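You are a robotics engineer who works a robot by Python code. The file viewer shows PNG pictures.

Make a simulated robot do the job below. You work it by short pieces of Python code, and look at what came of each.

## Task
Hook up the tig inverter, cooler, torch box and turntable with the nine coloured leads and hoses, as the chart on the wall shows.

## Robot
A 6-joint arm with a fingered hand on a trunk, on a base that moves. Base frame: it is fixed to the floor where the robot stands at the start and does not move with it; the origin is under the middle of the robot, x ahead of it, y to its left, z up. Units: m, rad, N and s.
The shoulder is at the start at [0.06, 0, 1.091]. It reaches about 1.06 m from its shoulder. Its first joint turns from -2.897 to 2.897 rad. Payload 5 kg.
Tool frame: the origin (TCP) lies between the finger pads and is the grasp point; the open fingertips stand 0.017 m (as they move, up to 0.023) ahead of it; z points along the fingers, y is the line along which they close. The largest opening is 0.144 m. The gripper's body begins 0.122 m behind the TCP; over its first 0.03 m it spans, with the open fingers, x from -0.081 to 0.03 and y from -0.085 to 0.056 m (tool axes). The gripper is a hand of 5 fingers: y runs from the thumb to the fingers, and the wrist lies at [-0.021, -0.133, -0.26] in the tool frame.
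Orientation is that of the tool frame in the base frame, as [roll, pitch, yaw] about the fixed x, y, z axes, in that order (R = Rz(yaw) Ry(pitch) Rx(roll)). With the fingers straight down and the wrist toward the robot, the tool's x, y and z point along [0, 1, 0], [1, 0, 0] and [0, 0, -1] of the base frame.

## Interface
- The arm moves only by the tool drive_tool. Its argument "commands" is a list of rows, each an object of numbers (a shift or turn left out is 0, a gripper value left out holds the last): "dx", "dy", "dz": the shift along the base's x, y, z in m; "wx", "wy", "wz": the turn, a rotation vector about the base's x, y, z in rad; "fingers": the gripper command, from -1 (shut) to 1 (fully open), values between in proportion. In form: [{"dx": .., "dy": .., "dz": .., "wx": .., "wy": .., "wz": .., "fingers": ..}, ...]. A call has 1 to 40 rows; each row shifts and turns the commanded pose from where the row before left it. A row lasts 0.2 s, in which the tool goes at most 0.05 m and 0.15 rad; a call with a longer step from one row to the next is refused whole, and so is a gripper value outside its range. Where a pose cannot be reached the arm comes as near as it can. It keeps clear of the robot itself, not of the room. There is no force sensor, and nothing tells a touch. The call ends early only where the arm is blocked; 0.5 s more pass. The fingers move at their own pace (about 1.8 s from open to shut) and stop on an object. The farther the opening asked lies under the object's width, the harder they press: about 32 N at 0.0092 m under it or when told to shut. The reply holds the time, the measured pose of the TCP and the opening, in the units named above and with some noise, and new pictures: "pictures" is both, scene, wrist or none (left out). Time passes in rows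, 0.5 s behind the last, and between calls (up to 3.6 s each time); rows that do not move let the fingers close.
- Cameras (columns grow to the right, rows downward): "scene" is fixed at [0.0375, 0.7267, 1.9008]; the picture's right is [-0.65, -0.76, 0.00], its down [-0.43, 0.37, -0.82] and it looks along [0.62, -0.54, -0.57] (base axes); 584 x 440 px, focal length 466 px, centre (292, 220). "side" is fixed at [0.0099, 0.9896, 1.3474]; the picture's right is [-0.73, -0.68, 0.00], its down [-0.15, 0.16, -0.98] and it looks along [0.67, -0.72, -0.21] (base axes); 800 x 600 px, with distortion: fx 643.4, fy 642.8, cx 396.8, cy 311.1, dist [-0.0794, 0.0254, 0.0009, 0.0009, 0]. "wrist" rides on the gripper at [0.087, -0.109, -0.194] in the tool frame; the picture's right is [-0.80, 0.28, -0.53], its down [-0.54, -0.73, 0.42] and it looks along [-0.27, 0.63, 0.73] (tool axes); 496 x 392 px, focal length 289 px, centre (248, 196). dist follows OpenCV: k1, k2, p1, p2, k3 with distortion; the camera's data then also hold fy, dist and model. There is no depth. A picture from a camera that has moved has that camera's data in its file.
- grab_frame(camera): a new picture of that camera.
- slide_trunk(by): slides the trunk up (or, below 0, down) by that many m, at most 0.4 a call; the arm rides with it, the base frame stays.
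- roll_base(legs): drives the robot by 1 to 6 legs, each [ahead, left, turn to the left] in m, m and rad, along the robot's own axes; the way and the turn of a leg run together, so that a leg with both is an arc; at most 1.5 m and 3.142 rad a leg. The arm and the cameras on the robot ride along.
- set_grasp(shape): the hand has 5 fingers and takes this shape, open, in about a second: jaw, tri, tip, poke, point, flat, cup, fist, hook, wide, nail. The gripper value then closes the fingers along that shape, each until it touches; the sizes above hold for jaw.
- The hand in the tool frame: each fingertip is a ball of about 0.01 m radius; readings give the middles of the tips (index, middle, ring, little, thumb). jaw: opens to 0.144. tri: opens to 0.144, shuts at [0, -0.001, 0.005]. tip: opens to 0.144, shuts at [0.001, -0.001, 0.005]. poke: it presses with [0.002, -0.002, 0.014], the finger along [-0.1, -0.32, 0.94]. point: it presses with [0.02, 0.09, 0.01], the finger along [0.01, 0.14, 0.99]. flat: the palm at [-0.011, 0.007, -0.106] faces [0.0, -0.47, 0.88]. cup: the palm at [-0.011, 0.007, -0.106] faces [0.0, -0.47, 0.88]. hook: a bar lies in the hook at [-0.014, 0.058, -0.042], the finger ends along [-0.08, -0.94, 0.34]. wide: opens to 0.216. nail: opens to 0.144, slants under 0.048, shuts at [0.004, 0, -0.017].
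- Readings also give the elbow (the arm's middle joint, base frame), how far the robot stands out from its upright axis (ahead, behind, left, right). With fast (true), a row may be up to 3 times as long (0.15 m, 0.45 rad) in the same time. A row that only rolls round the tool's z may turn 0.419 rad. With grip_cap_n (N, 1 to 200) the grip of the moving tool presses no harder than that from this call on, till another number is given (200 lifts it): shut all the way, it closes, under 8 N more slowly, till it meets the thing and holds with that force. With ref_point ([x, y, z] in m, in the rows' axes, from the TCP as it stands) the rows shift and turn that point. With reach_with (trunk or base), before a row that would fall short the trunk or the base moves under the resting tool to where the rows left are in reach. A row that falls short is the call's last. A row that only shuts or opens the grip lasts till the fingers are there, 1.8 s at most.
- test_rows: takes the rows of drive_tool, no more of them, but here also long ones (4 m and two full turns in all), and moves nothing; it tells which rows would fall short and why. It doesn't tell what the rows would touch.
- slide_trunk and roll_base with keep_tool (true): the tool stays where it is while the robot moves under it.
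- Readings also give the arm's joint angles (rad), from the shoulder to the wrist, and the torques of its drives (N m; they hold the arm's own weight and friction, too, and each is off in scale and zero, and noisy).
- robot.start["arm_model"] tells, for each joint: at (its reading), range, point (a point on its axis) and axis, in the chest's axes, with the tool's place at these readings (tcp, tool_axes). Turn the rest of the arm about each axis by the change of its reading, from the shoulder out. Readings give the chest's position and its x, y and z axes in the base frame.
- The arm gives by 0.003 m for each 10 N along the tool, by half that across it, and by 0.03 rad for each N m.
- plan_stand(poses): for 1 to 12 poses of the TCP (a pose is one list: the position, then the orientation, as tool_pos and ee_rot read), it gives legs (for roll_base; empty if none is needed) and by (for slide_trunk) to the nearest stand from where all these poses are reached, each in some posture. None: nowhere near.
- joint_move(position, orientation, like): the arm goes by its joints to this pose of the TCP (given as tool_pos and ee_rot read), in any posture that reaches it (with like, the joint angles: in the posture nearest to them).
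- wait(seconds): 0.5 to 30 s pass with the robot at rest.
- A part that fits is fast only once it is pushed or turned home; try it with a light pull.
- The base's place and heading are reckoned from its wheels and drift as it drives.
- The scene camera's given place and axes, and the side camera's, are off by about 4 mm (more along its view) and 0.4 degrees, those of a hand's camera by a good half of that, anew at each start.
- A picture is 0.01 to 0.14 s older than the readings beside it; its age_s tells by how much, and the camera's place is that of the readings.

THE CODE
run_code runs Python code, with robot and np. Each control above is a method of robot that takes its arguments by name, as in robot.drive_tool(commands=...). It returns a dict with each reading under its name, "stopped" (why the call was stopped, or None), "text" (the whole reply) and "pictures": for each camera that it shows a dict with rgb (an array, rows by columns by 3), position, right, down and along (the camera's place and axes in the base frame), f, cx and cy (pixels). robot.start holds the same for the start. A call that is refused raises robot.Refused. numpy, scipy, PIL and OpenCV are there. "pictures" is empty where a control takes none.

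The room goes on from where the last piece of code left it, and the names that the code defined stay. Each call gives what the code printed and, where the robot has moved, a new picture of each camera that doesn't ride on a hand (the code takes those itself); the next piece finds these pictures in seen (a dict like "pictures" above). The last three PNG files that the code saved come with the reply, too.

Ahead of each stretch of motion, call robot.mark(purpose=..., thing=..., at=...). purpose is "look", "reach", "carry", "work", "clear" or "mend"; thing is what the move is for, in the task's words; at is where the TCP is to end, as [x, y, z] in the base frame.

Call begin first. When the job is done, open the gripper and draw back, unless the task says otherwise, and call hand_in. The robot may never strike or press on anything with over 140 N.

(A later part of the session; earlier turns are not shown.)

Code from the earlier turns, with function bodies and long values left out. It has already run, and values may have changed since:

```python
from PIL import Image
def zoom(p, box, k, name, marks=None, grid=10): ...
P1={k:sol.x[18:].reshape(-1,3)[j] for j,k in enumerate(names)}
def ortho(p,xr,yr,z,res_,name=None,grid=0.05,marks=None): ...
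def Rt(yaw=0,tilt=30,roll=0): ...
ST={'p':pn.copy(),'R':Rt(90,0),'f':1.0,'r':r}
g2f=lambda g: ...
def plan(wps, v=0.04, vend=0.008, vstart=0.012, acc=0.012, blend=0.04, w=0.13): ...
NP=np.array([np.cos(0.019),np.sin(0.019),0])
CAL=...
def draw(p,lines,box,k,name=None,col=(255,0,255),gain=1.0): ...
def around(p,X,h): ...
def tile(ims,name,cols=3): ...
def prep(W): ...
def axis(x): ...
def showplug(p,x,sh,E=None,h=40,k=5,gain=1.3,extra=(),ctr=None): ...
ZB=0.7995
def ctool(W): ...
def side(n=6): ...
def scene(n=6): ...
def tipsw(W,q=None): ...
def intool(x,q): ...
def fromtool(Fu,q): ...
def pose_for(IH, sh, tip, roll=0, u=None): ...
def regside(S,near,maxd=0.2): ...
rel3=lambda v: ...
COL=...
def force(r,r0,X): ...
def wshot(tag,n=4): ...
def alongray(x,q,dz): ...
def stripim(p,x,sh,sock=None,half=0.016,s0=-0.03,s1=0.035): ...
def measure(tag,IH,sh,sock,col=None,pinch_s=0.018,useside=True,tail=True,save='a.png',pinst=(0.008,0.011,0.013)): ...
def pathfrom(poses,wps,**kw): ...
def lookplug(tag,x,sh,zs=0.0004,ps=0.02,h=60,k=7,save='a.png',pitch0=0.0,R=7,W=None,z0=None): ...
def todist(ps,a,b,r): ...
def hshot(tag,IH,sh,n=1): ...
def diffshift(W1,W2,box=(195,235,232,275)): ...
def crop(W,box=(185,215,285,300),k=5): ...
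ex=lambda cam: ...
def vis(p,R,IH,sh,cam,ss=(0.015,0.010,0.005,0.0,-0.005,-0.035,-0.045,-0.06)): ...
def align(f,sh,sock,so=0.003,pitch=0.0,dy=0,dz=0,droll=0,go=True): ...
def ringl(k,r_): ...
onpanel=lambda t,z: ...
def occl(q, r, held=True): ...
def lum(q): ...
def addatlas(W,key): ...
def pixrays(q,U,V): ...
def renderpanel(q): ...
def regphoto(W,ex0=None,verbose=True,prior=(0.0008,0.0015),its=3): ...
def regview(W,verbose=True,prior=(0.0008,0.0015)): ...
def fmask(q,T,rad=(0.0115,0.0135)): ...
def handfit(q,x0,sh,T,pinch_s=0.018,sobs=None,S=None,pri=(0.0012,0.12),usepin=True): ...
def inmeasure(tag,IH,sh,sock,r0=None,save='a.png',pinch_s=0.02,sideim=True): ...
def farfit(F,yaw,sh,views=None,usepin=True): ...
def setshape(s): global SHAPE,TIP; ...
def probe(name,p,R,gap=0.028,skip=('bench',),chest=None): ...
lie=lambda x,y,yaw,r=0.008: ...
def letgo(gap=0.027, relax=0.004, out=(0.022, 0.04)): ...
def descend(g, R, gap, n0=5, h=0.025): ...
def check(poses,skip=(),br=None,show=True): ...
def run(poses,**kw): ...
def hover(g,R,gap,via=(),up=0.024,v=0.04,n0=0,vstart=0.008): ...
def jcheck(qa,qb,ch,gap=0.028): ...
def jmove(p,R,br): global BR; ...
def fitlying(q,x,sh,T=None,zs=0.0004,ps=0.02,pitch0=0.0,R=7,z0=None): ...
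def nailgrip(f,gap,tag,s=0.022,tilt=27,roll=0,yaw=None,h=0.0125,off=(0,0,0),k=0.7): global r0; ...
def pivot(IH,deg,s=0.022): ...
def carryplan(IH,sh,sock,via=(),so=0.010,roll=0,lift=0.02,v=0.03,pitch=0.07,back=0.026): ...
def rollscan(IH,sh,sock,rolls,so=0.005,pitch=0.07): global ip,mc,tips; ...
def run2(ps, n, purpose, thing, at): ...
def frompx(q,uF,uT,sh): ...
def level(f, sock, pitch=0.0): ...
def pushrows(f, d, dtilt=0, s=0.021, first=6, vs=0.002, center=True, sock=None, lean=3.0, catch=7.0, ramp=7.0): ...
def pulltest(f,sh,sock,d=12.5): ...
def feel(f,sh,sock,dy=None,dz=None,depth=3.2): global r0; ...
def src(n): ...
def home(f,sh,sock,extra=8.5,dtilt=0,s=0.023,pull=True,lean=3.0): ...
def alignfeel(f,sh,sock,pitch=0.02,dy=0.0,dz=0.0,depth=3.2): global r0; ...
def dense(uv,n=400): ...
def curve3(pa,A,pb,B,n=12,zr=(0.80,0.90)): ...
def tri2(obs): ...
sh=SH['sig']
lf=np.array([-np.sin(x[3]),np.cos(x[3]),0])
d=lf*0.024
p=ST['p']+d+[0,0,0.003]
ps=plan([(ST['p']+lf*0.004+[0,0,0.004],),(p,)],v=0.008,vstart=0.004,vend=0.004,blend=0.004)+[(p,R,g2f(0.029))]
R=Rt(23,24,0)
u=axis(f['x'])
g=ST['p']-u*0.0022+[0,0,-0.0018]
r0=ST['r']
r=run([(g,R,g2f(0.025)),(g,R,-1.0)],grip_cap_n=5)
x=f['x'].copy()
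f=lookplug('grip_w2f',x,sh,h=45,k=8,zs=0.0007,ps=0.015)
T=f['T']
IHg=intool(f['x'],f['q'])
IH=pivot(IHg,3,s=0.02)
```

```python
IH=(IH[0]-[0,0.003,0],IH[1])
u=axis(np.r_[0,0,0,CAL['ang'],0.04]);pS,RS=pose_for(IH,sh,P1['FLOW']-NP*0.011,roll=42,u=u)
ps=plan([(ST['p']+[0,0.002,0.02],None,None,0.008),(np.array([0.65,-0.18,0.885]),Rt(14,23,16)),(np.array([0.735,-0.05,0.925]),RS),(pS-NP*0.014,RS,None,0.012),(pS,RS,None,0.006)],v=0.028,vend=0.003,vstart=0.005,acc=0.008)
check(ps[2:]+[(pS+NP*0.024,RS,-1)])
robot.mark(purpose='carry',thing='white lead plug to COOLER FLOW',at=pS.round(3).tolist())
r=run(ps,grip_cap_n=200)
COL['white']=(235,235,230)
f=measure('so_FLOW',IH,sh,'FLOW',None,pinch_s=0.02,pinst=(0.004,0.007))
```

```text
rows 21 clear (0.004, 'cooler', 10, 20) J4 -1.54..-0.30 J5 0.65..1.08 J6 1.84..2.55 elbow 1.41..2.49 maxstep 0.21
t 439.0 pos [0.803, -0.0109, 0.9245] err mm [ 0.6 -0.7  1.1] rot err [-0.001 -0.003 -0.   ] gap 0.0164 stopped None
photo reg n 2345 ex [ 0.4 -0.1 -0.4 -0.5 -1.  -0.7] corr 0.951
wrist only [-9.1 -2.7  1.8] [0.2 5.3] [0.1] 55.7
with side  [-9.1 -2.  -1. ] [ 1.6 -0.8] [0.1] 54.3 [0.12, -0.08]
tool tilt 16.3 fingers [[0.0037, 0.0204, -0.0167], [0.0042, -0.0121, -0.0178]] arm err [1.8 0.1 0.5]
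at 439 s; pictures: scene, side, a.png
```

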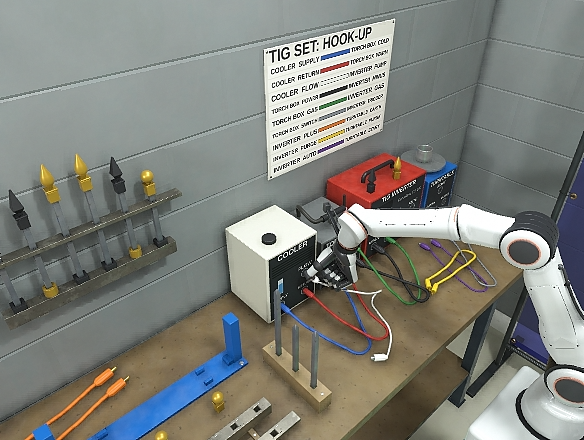

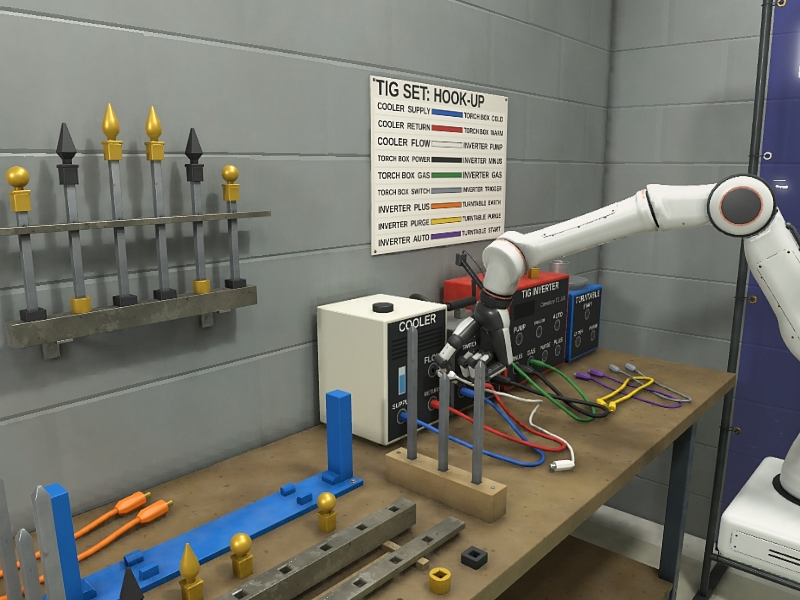

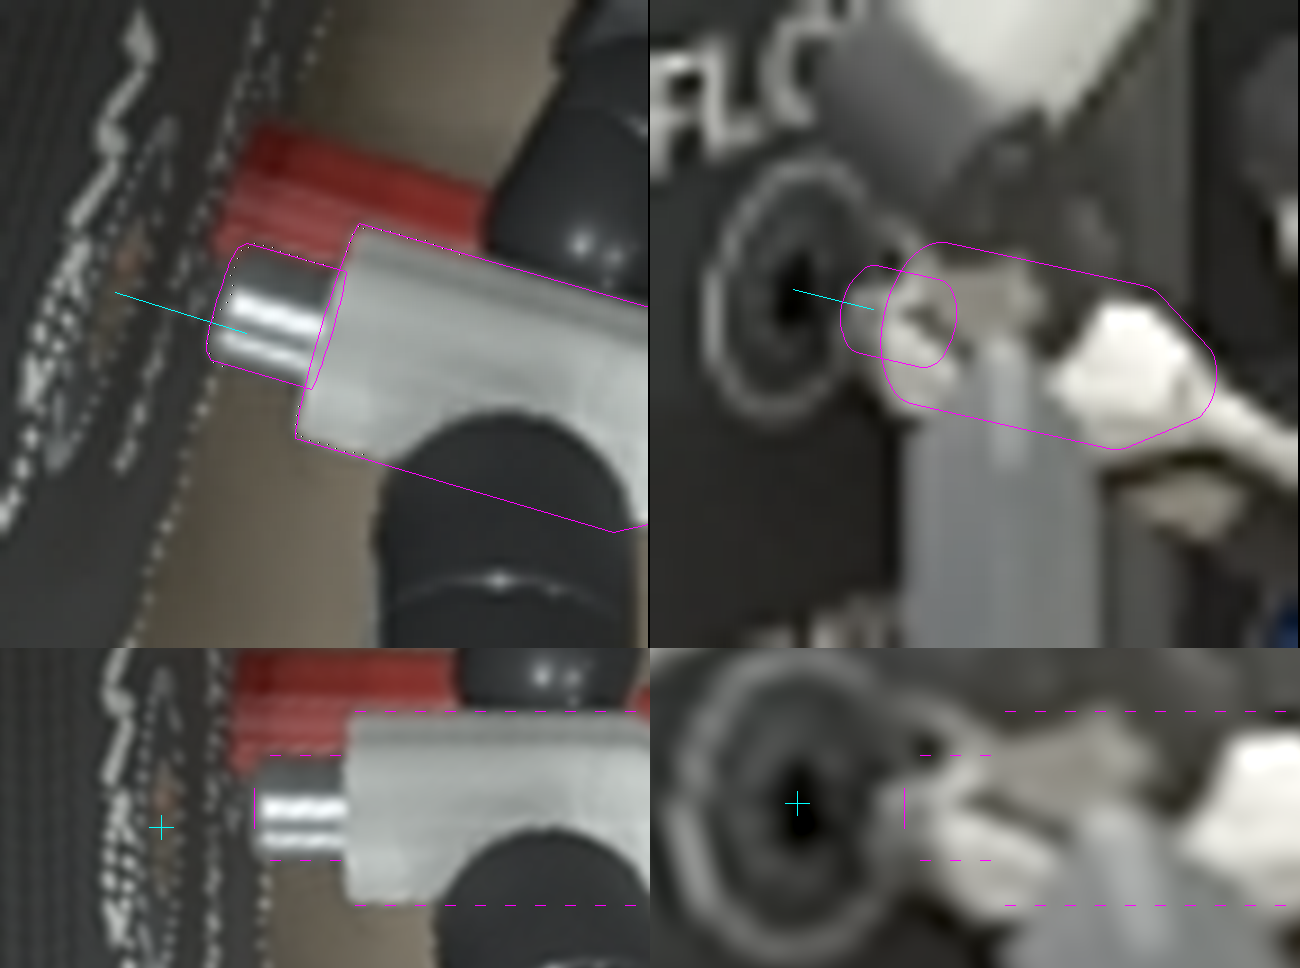

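```python
Sr,_=regside(side(12),P1['FLOW']);q=f['q']
def setpose(x,q,ztip,pitch):
    x=x.copy();x=alongray(x,q,ztip-np.sin(pitch)*sh['lp']-x[2])
    v=x[:3]-q['position'];v/=np.linalg.norm(v);u=axis(x);u=u+v*(np.sin(pitch)-u[2])/v[2];u/=np.linalg.norm(u);x[3]=np.arctan2(u[1],u[0]);x[4]=np.arcsin(u[2]);return x
b=around(Sr,f['x'][:3]-axis(f['x'])*0.008,17)
ims=[draw(Sr,[],b,18,gain=1.3)]
for dz,pt in((-0.001,-0.014),(-0.002,-0.04),(-0.003,-0.06)):
    x=setpose(f['x'],q,P1['FLOW'][2]+dz,pt);ims.append(showplug(Sr,x,sh,None,h=17,k=18));print(dz,pt,rel3(x[:3]+axis(x)*sh['lp']-P1['FLOW']),np.degrees(x[3]-CAL['ang']),intool(x,q))
tile(ims,'a.png',2);print(IHg)
```

```text
-0.001 -0.014 [-9.1 -2.  -1. ] 1.580101271975794 (array([ 0.0213,  0.0034, -0.0078]), array([ 0.9013, -0.0403,  0.4314]))
-0.002 -0.04 [-9.1 -1.8 -2. ] 1.8821003891585715 (array([ 0.0211,  0.0038, -0.0071]), array([ 0.8916, -0.027 ,  0.4521]))
-0.003 -0.06 [-9.1 -1.6 -3. ] 2.113619110259588 (array([ 0.0208,  0.0042, -0.0065]), array([ 0.8837, -0.0168,  0.4677]))
(array([ 0.0203,  0.0039, -0.0062]), array([ 0.9044, -0.0582,  0.4227]))
at 439 s; pictures: a.png
```

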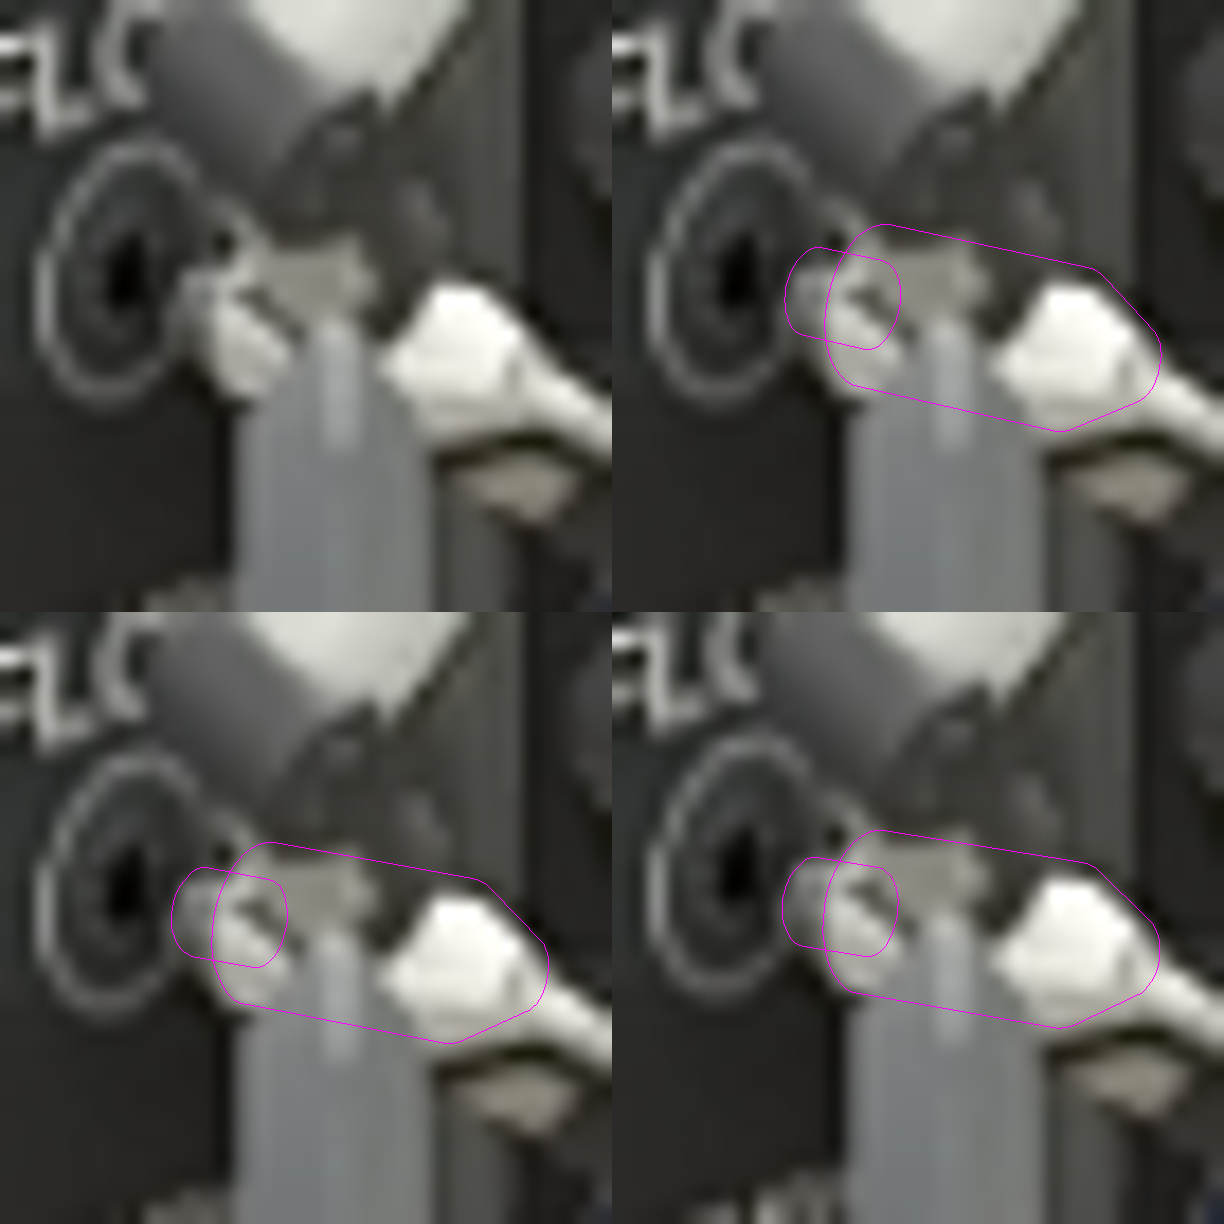

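```python
x=setpose(f['x'],q,P1['FLOW'][2]-0.0027,-0.03);f['x']=x;f['tip']=x[:3]+axis(x)*sh['lp'];f['IH']=intool(x,q)
r=align(f,sh,'FLOW',so=0.0035,pitch=0.0)
def measure2(tag,IH,sh,sock,save='a.png',sd=(0.0005,0.025)):
    # the in-hand height and pitch are trusted; the hand camera gives the rest; the side view is shown to be judged by eye
    W=wshot(tag);prep(W);q=regview(W);T=tipsw(W,q);x=fromtool(IH,q);Sr,_=regside(side(10),P1[sock])
    f=handfit(q,x,sh,T,0.02,None,None,pri=sd)
    f['IH']=intool(f['x'],q);f['q']=q;f['S']=Sr;f['T']=T;f['W']=W
    print('tip',rel3(f['tip']-P1[sock]),np.degrees(f['x'][3:]-[CAL['ang'],0]).round(1),'if no slip',rel3(x[:3]+axis(x)*sh['lp']-P1[sock]),f['rms'],'arm err',rel3(ctool(q)[0]-ST['p']))
    show2(f,sh,sock,save);return f
def show2(f,sh,sock,save='a.png'):
    q,Sr=f['q'],f['S'];ax=[np.array([P1[sock],P1[sock]-NP*0.012])];b=around(Sr,f['x'][:3]-axis(f['x'])*0.008,16)
    tile([showplug(q,f['x'],sh,None,h=32,k=9,ctr=f['x'][:3],extra=ax),showplug(Sr,f['x'],sh,None,h=16,k=18,extra=ax),stripim(q,f['x'],sh,sock).crop((0,0,576,320)),draw(Sr,[],b,18,gain=1.3)],save,2)
f=measure2('al_FLOW',f['IH'],sh,'FLOW')
```

```text
rows 5 clear (0.0054, 'cooler', 8, 4) J4 -0.36..-0.35 J5 1.00..1.03 J6 1.90..1.94 elbow 1.44..1.53 maxstep 0.07
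t 440.0 pos [0.8099, -0.0073, 0.9235] err mm [ 1.3  0.3 -1.8] rot err [-0.002  0.005 -0.   ] gap 0.0164 stopped None
photo reg n 2475 ex [ 0.4  0.4  0.1 -0.3  0.   2. ] corr 0.952
tip [-4.4 -0.7 -1.4] [-0.2 -0.3] if no slip [-4.4 -0.6 -1.5] [0.14] arm err [ 0.8 -0.5 -0.7]
at 440 s; pictures: scene, side, a.png
```

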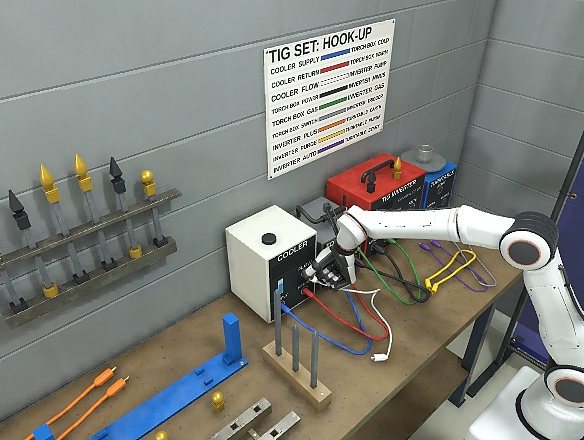

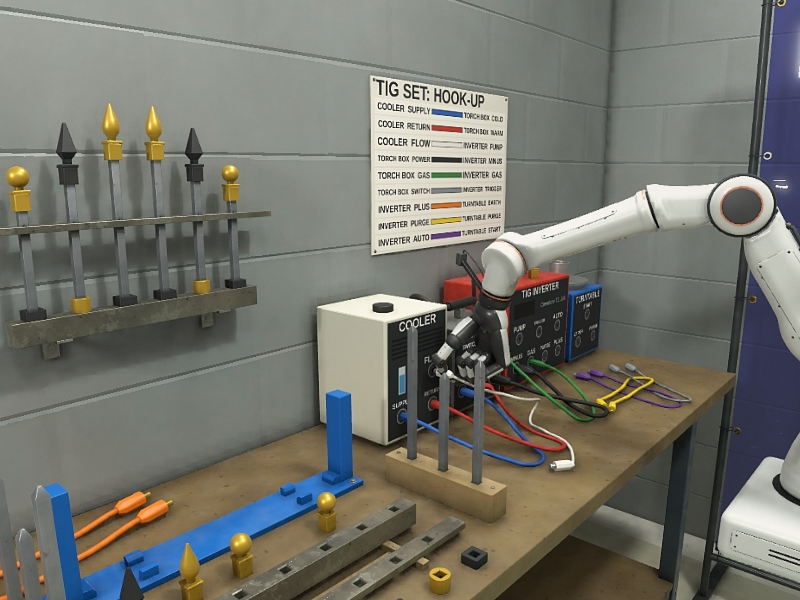

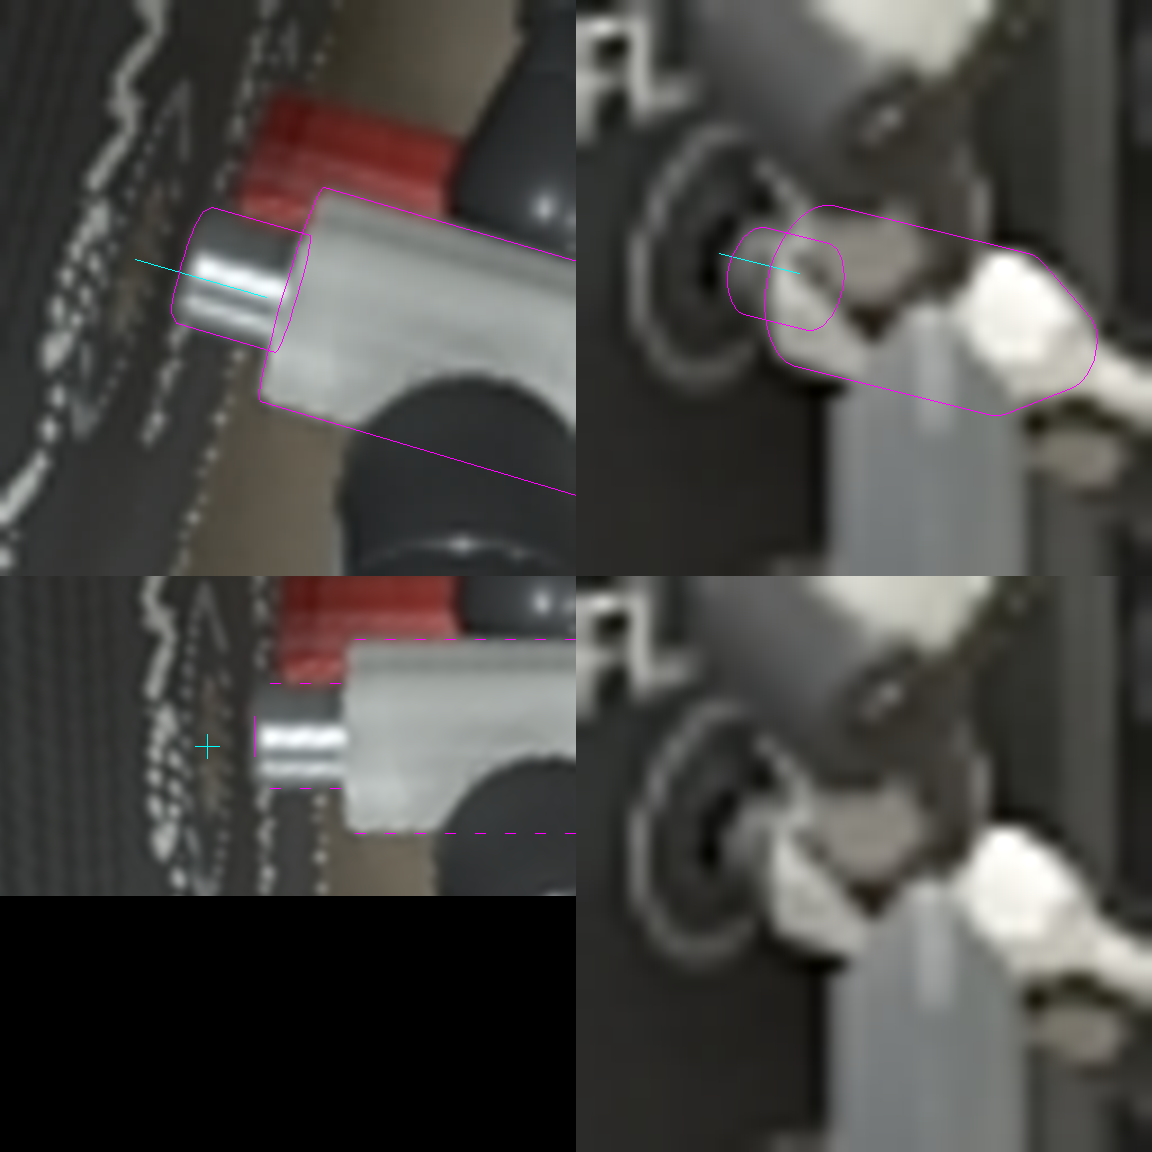

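```python
robot.mark(purpose='work',thing='white lead plug into COOLER FLOW',at=(ST['p']+NP*0.016).round(3).tolist())
f=feel(f,sh,'FLOW',dy=0.8,dz=1.3,depth=3.0)
```

```text
t 441.6 pos [0.8176, -0.0064, 0.9256] err mm [ 1.6  0.3 -1. ] rot err [-0.002  0.004 -0.002] gap 0.0164 stopped None
photo reg n 1389 ex [ 1.4 -0.8  0.5 -0.9 -0.8 -1.5] corr 0.929
face-socket [-7.1  0.   0.8] tip [2.5 0.1 0.5] face if no slip [-6.6  0.1  0.3] [ 0.3 -2.2] [0.09]
fingers [[0.0037, 0.0204, -0.0167], [0.0033, -0.0121, -0.0193]] arm err [ 0.9 -0.6 -0.3] force [-3.3 -0.1 -0.9]
at 442 s; pictures: scene, side, a.png
```

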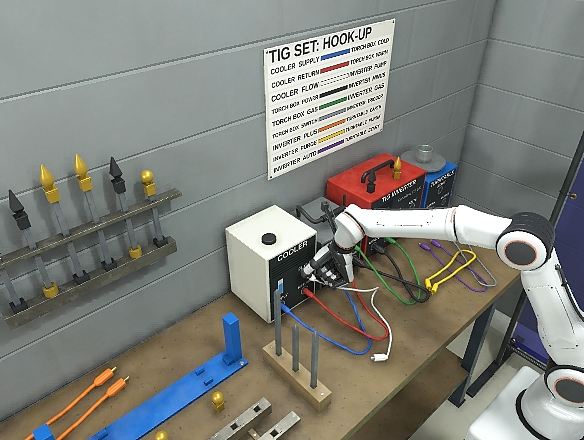

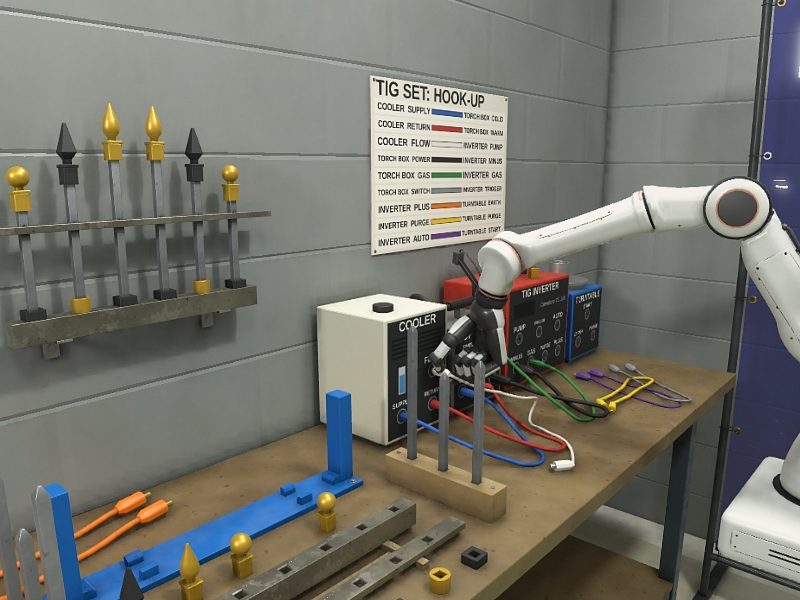

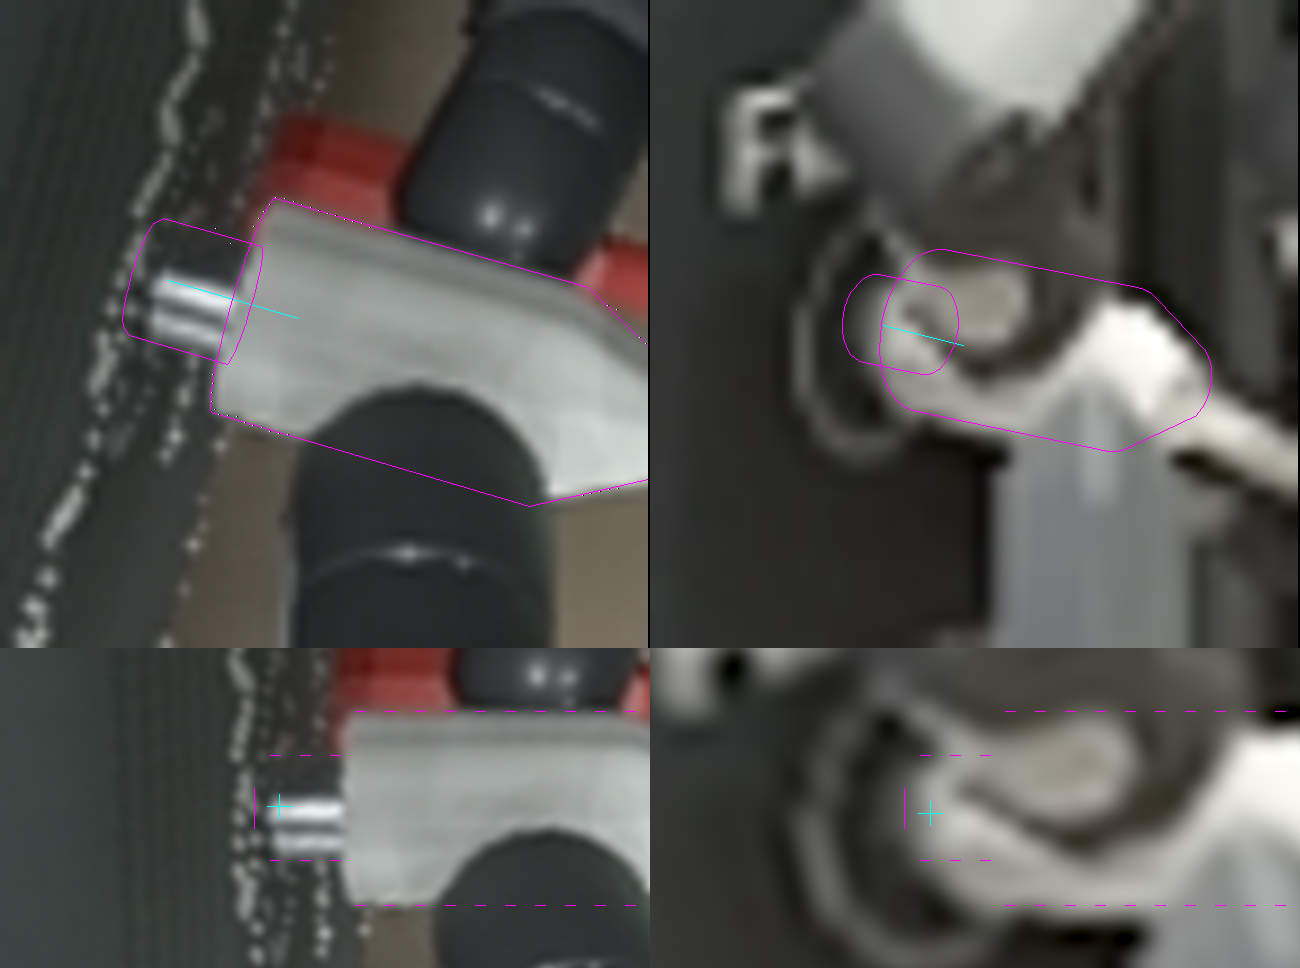

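```python
f=home(level(f,'FLOW',-0.005),sh,'FLOW',s=0.02,extra=7,lean=2.0)
```

```text
push [14.1  1.3  1.5]
t 443.5 pos [0.8246, -0.0073, 0.9271] err mm [-5.5 -2.1 -1. ] rot err [ 0.     0.011 -0.008] gap 0.0168 stopped None
photo reg n 406 ex [ 0.6  0.   0.6 -0.2 -0.4  0.4] corr 0.871
face-socket [-0.   0.1  0.5] tip [9.6 0.1 0.3] face if no slip [1.5 0.2 0.4] [ 0. -1.] [0.09]
fingers [[0.0044, 0.0206, -0.0184], [0.0013, -0.0121, -0.0199]] arm err [-4.6 -1.7 -1.4] force [-17.2  -2.6  -2.1]
t 444.3 pos [0.8228, -0.0082, 0.9267] err mm [ 2.2 -1.4  0.2] rot err [-0.001  0.004 -0.001] gap 0.0166 stopped None
photo reg n 648 ex [0.4 0.5 0.8 0.6 0.1 0.1] corr 0.906
face-socket [-0.   0.3  0.1] tip [ 9.6  0.3 -0.2] face if no slip [-1.9  0.1 -0.2] [ 0.2 -1.6] [0.09]
fingers [[0.0051, 0.0197, -0.0171], [0.0041, -0.0126, -0.0185]] arm err [ 3.  -0.3 -0.6] force [ 4.1  0.5 -0.6]
at 444 s; pictures: scene, side, b.png, a.png
```

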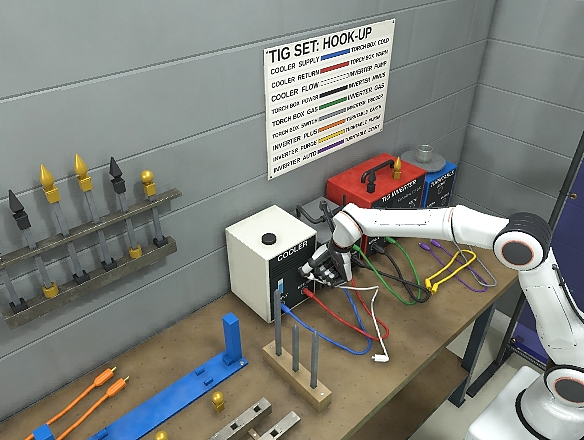

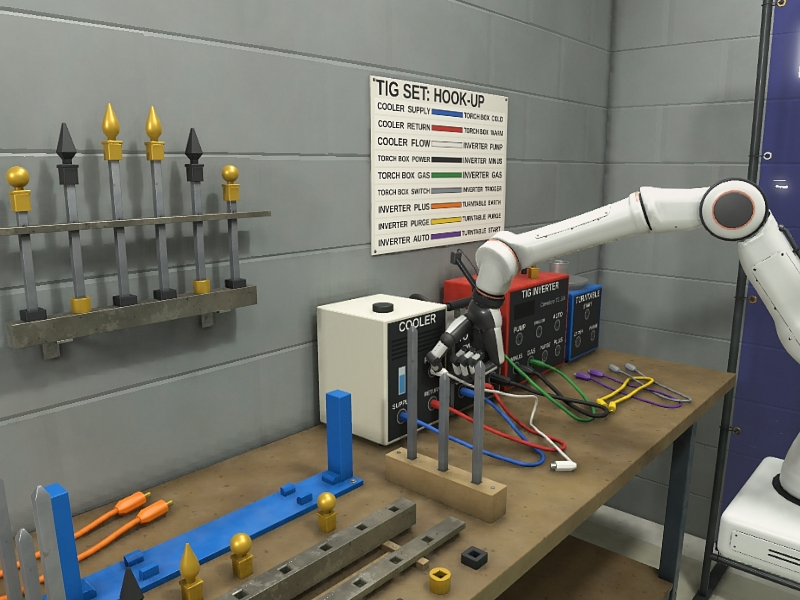

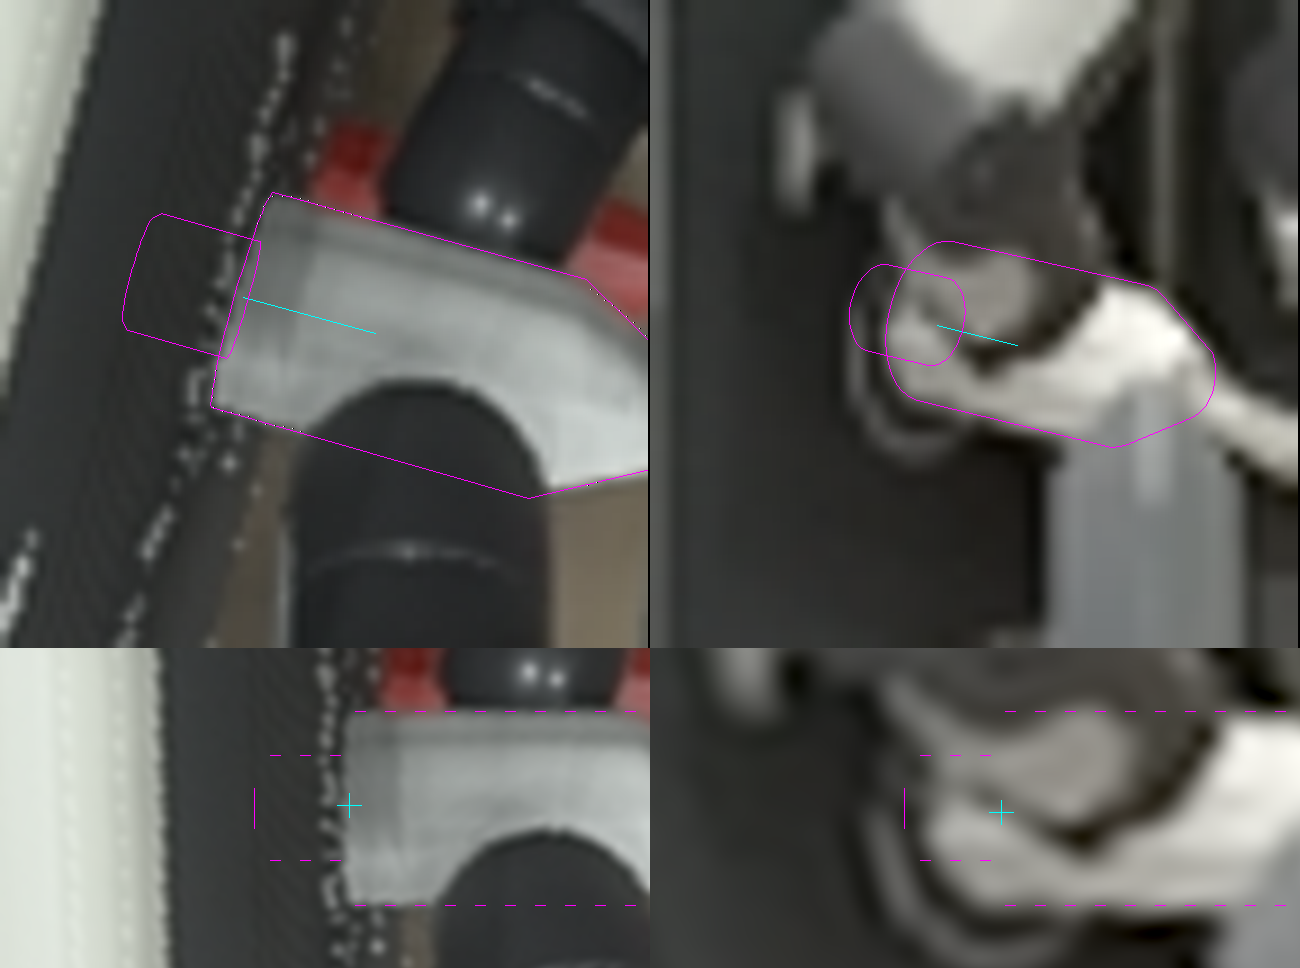

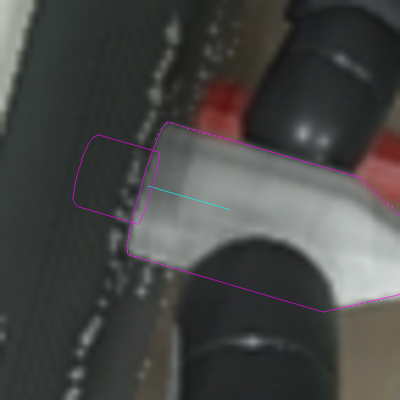

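```python
ps,w1,w2=letgo(gap=0.03,out=(0.025,0.05))
pm=np.array([0.66,-0.03,0.985]);Rm=Rt(22,24,22)
ps=pathfrom(ps,[w1,w2,(pm,Rm,0.03)],vstart=0.006,vend=0.012);check(ps)
robot.mark(purpose='clear',thing='white lead plug in COOLER FLOW',at=pm.round(3).tolist())
r=run(ps)
W=wshot('after_FLOW');prep(W);q=regview(W);S=side();C=scene()
Image.fromarray(W['rgb']).resize((992,784),Image.BICUBIC).save('a.png')
ortho(C,(0.42,0.87),(-0.45,0.2),ZB+0.008,0.0006,'b.png');zoom(S,(480,370,620,490),7,'c.png')
```

```text
rows 12 clear (0.0063, 'cooler', 8, 1) J4 -0.66..-0.35 J5 1.03..1.08 J6 1.69..1.92 elbow 1.45..1.90 maxstep 0.07
t 447.7 pos [0.6603, -0.0301, 0.9856] err mm [ 0.3 -0.1  0.6] rot err [-0.002 -0.002  0.   ] gap 0.0299 stopped None
reg ['SUPPLY', 'COLD', 'WARM', 'POWER', 'FLOW', 'SWITCH', 'TGAS'] ex [-0.2 -0.5  0.1 -1.1 -0.1  1.1] px 0.05
at 448 s; pictures: scene, side, a.png, b.png, c.png
```

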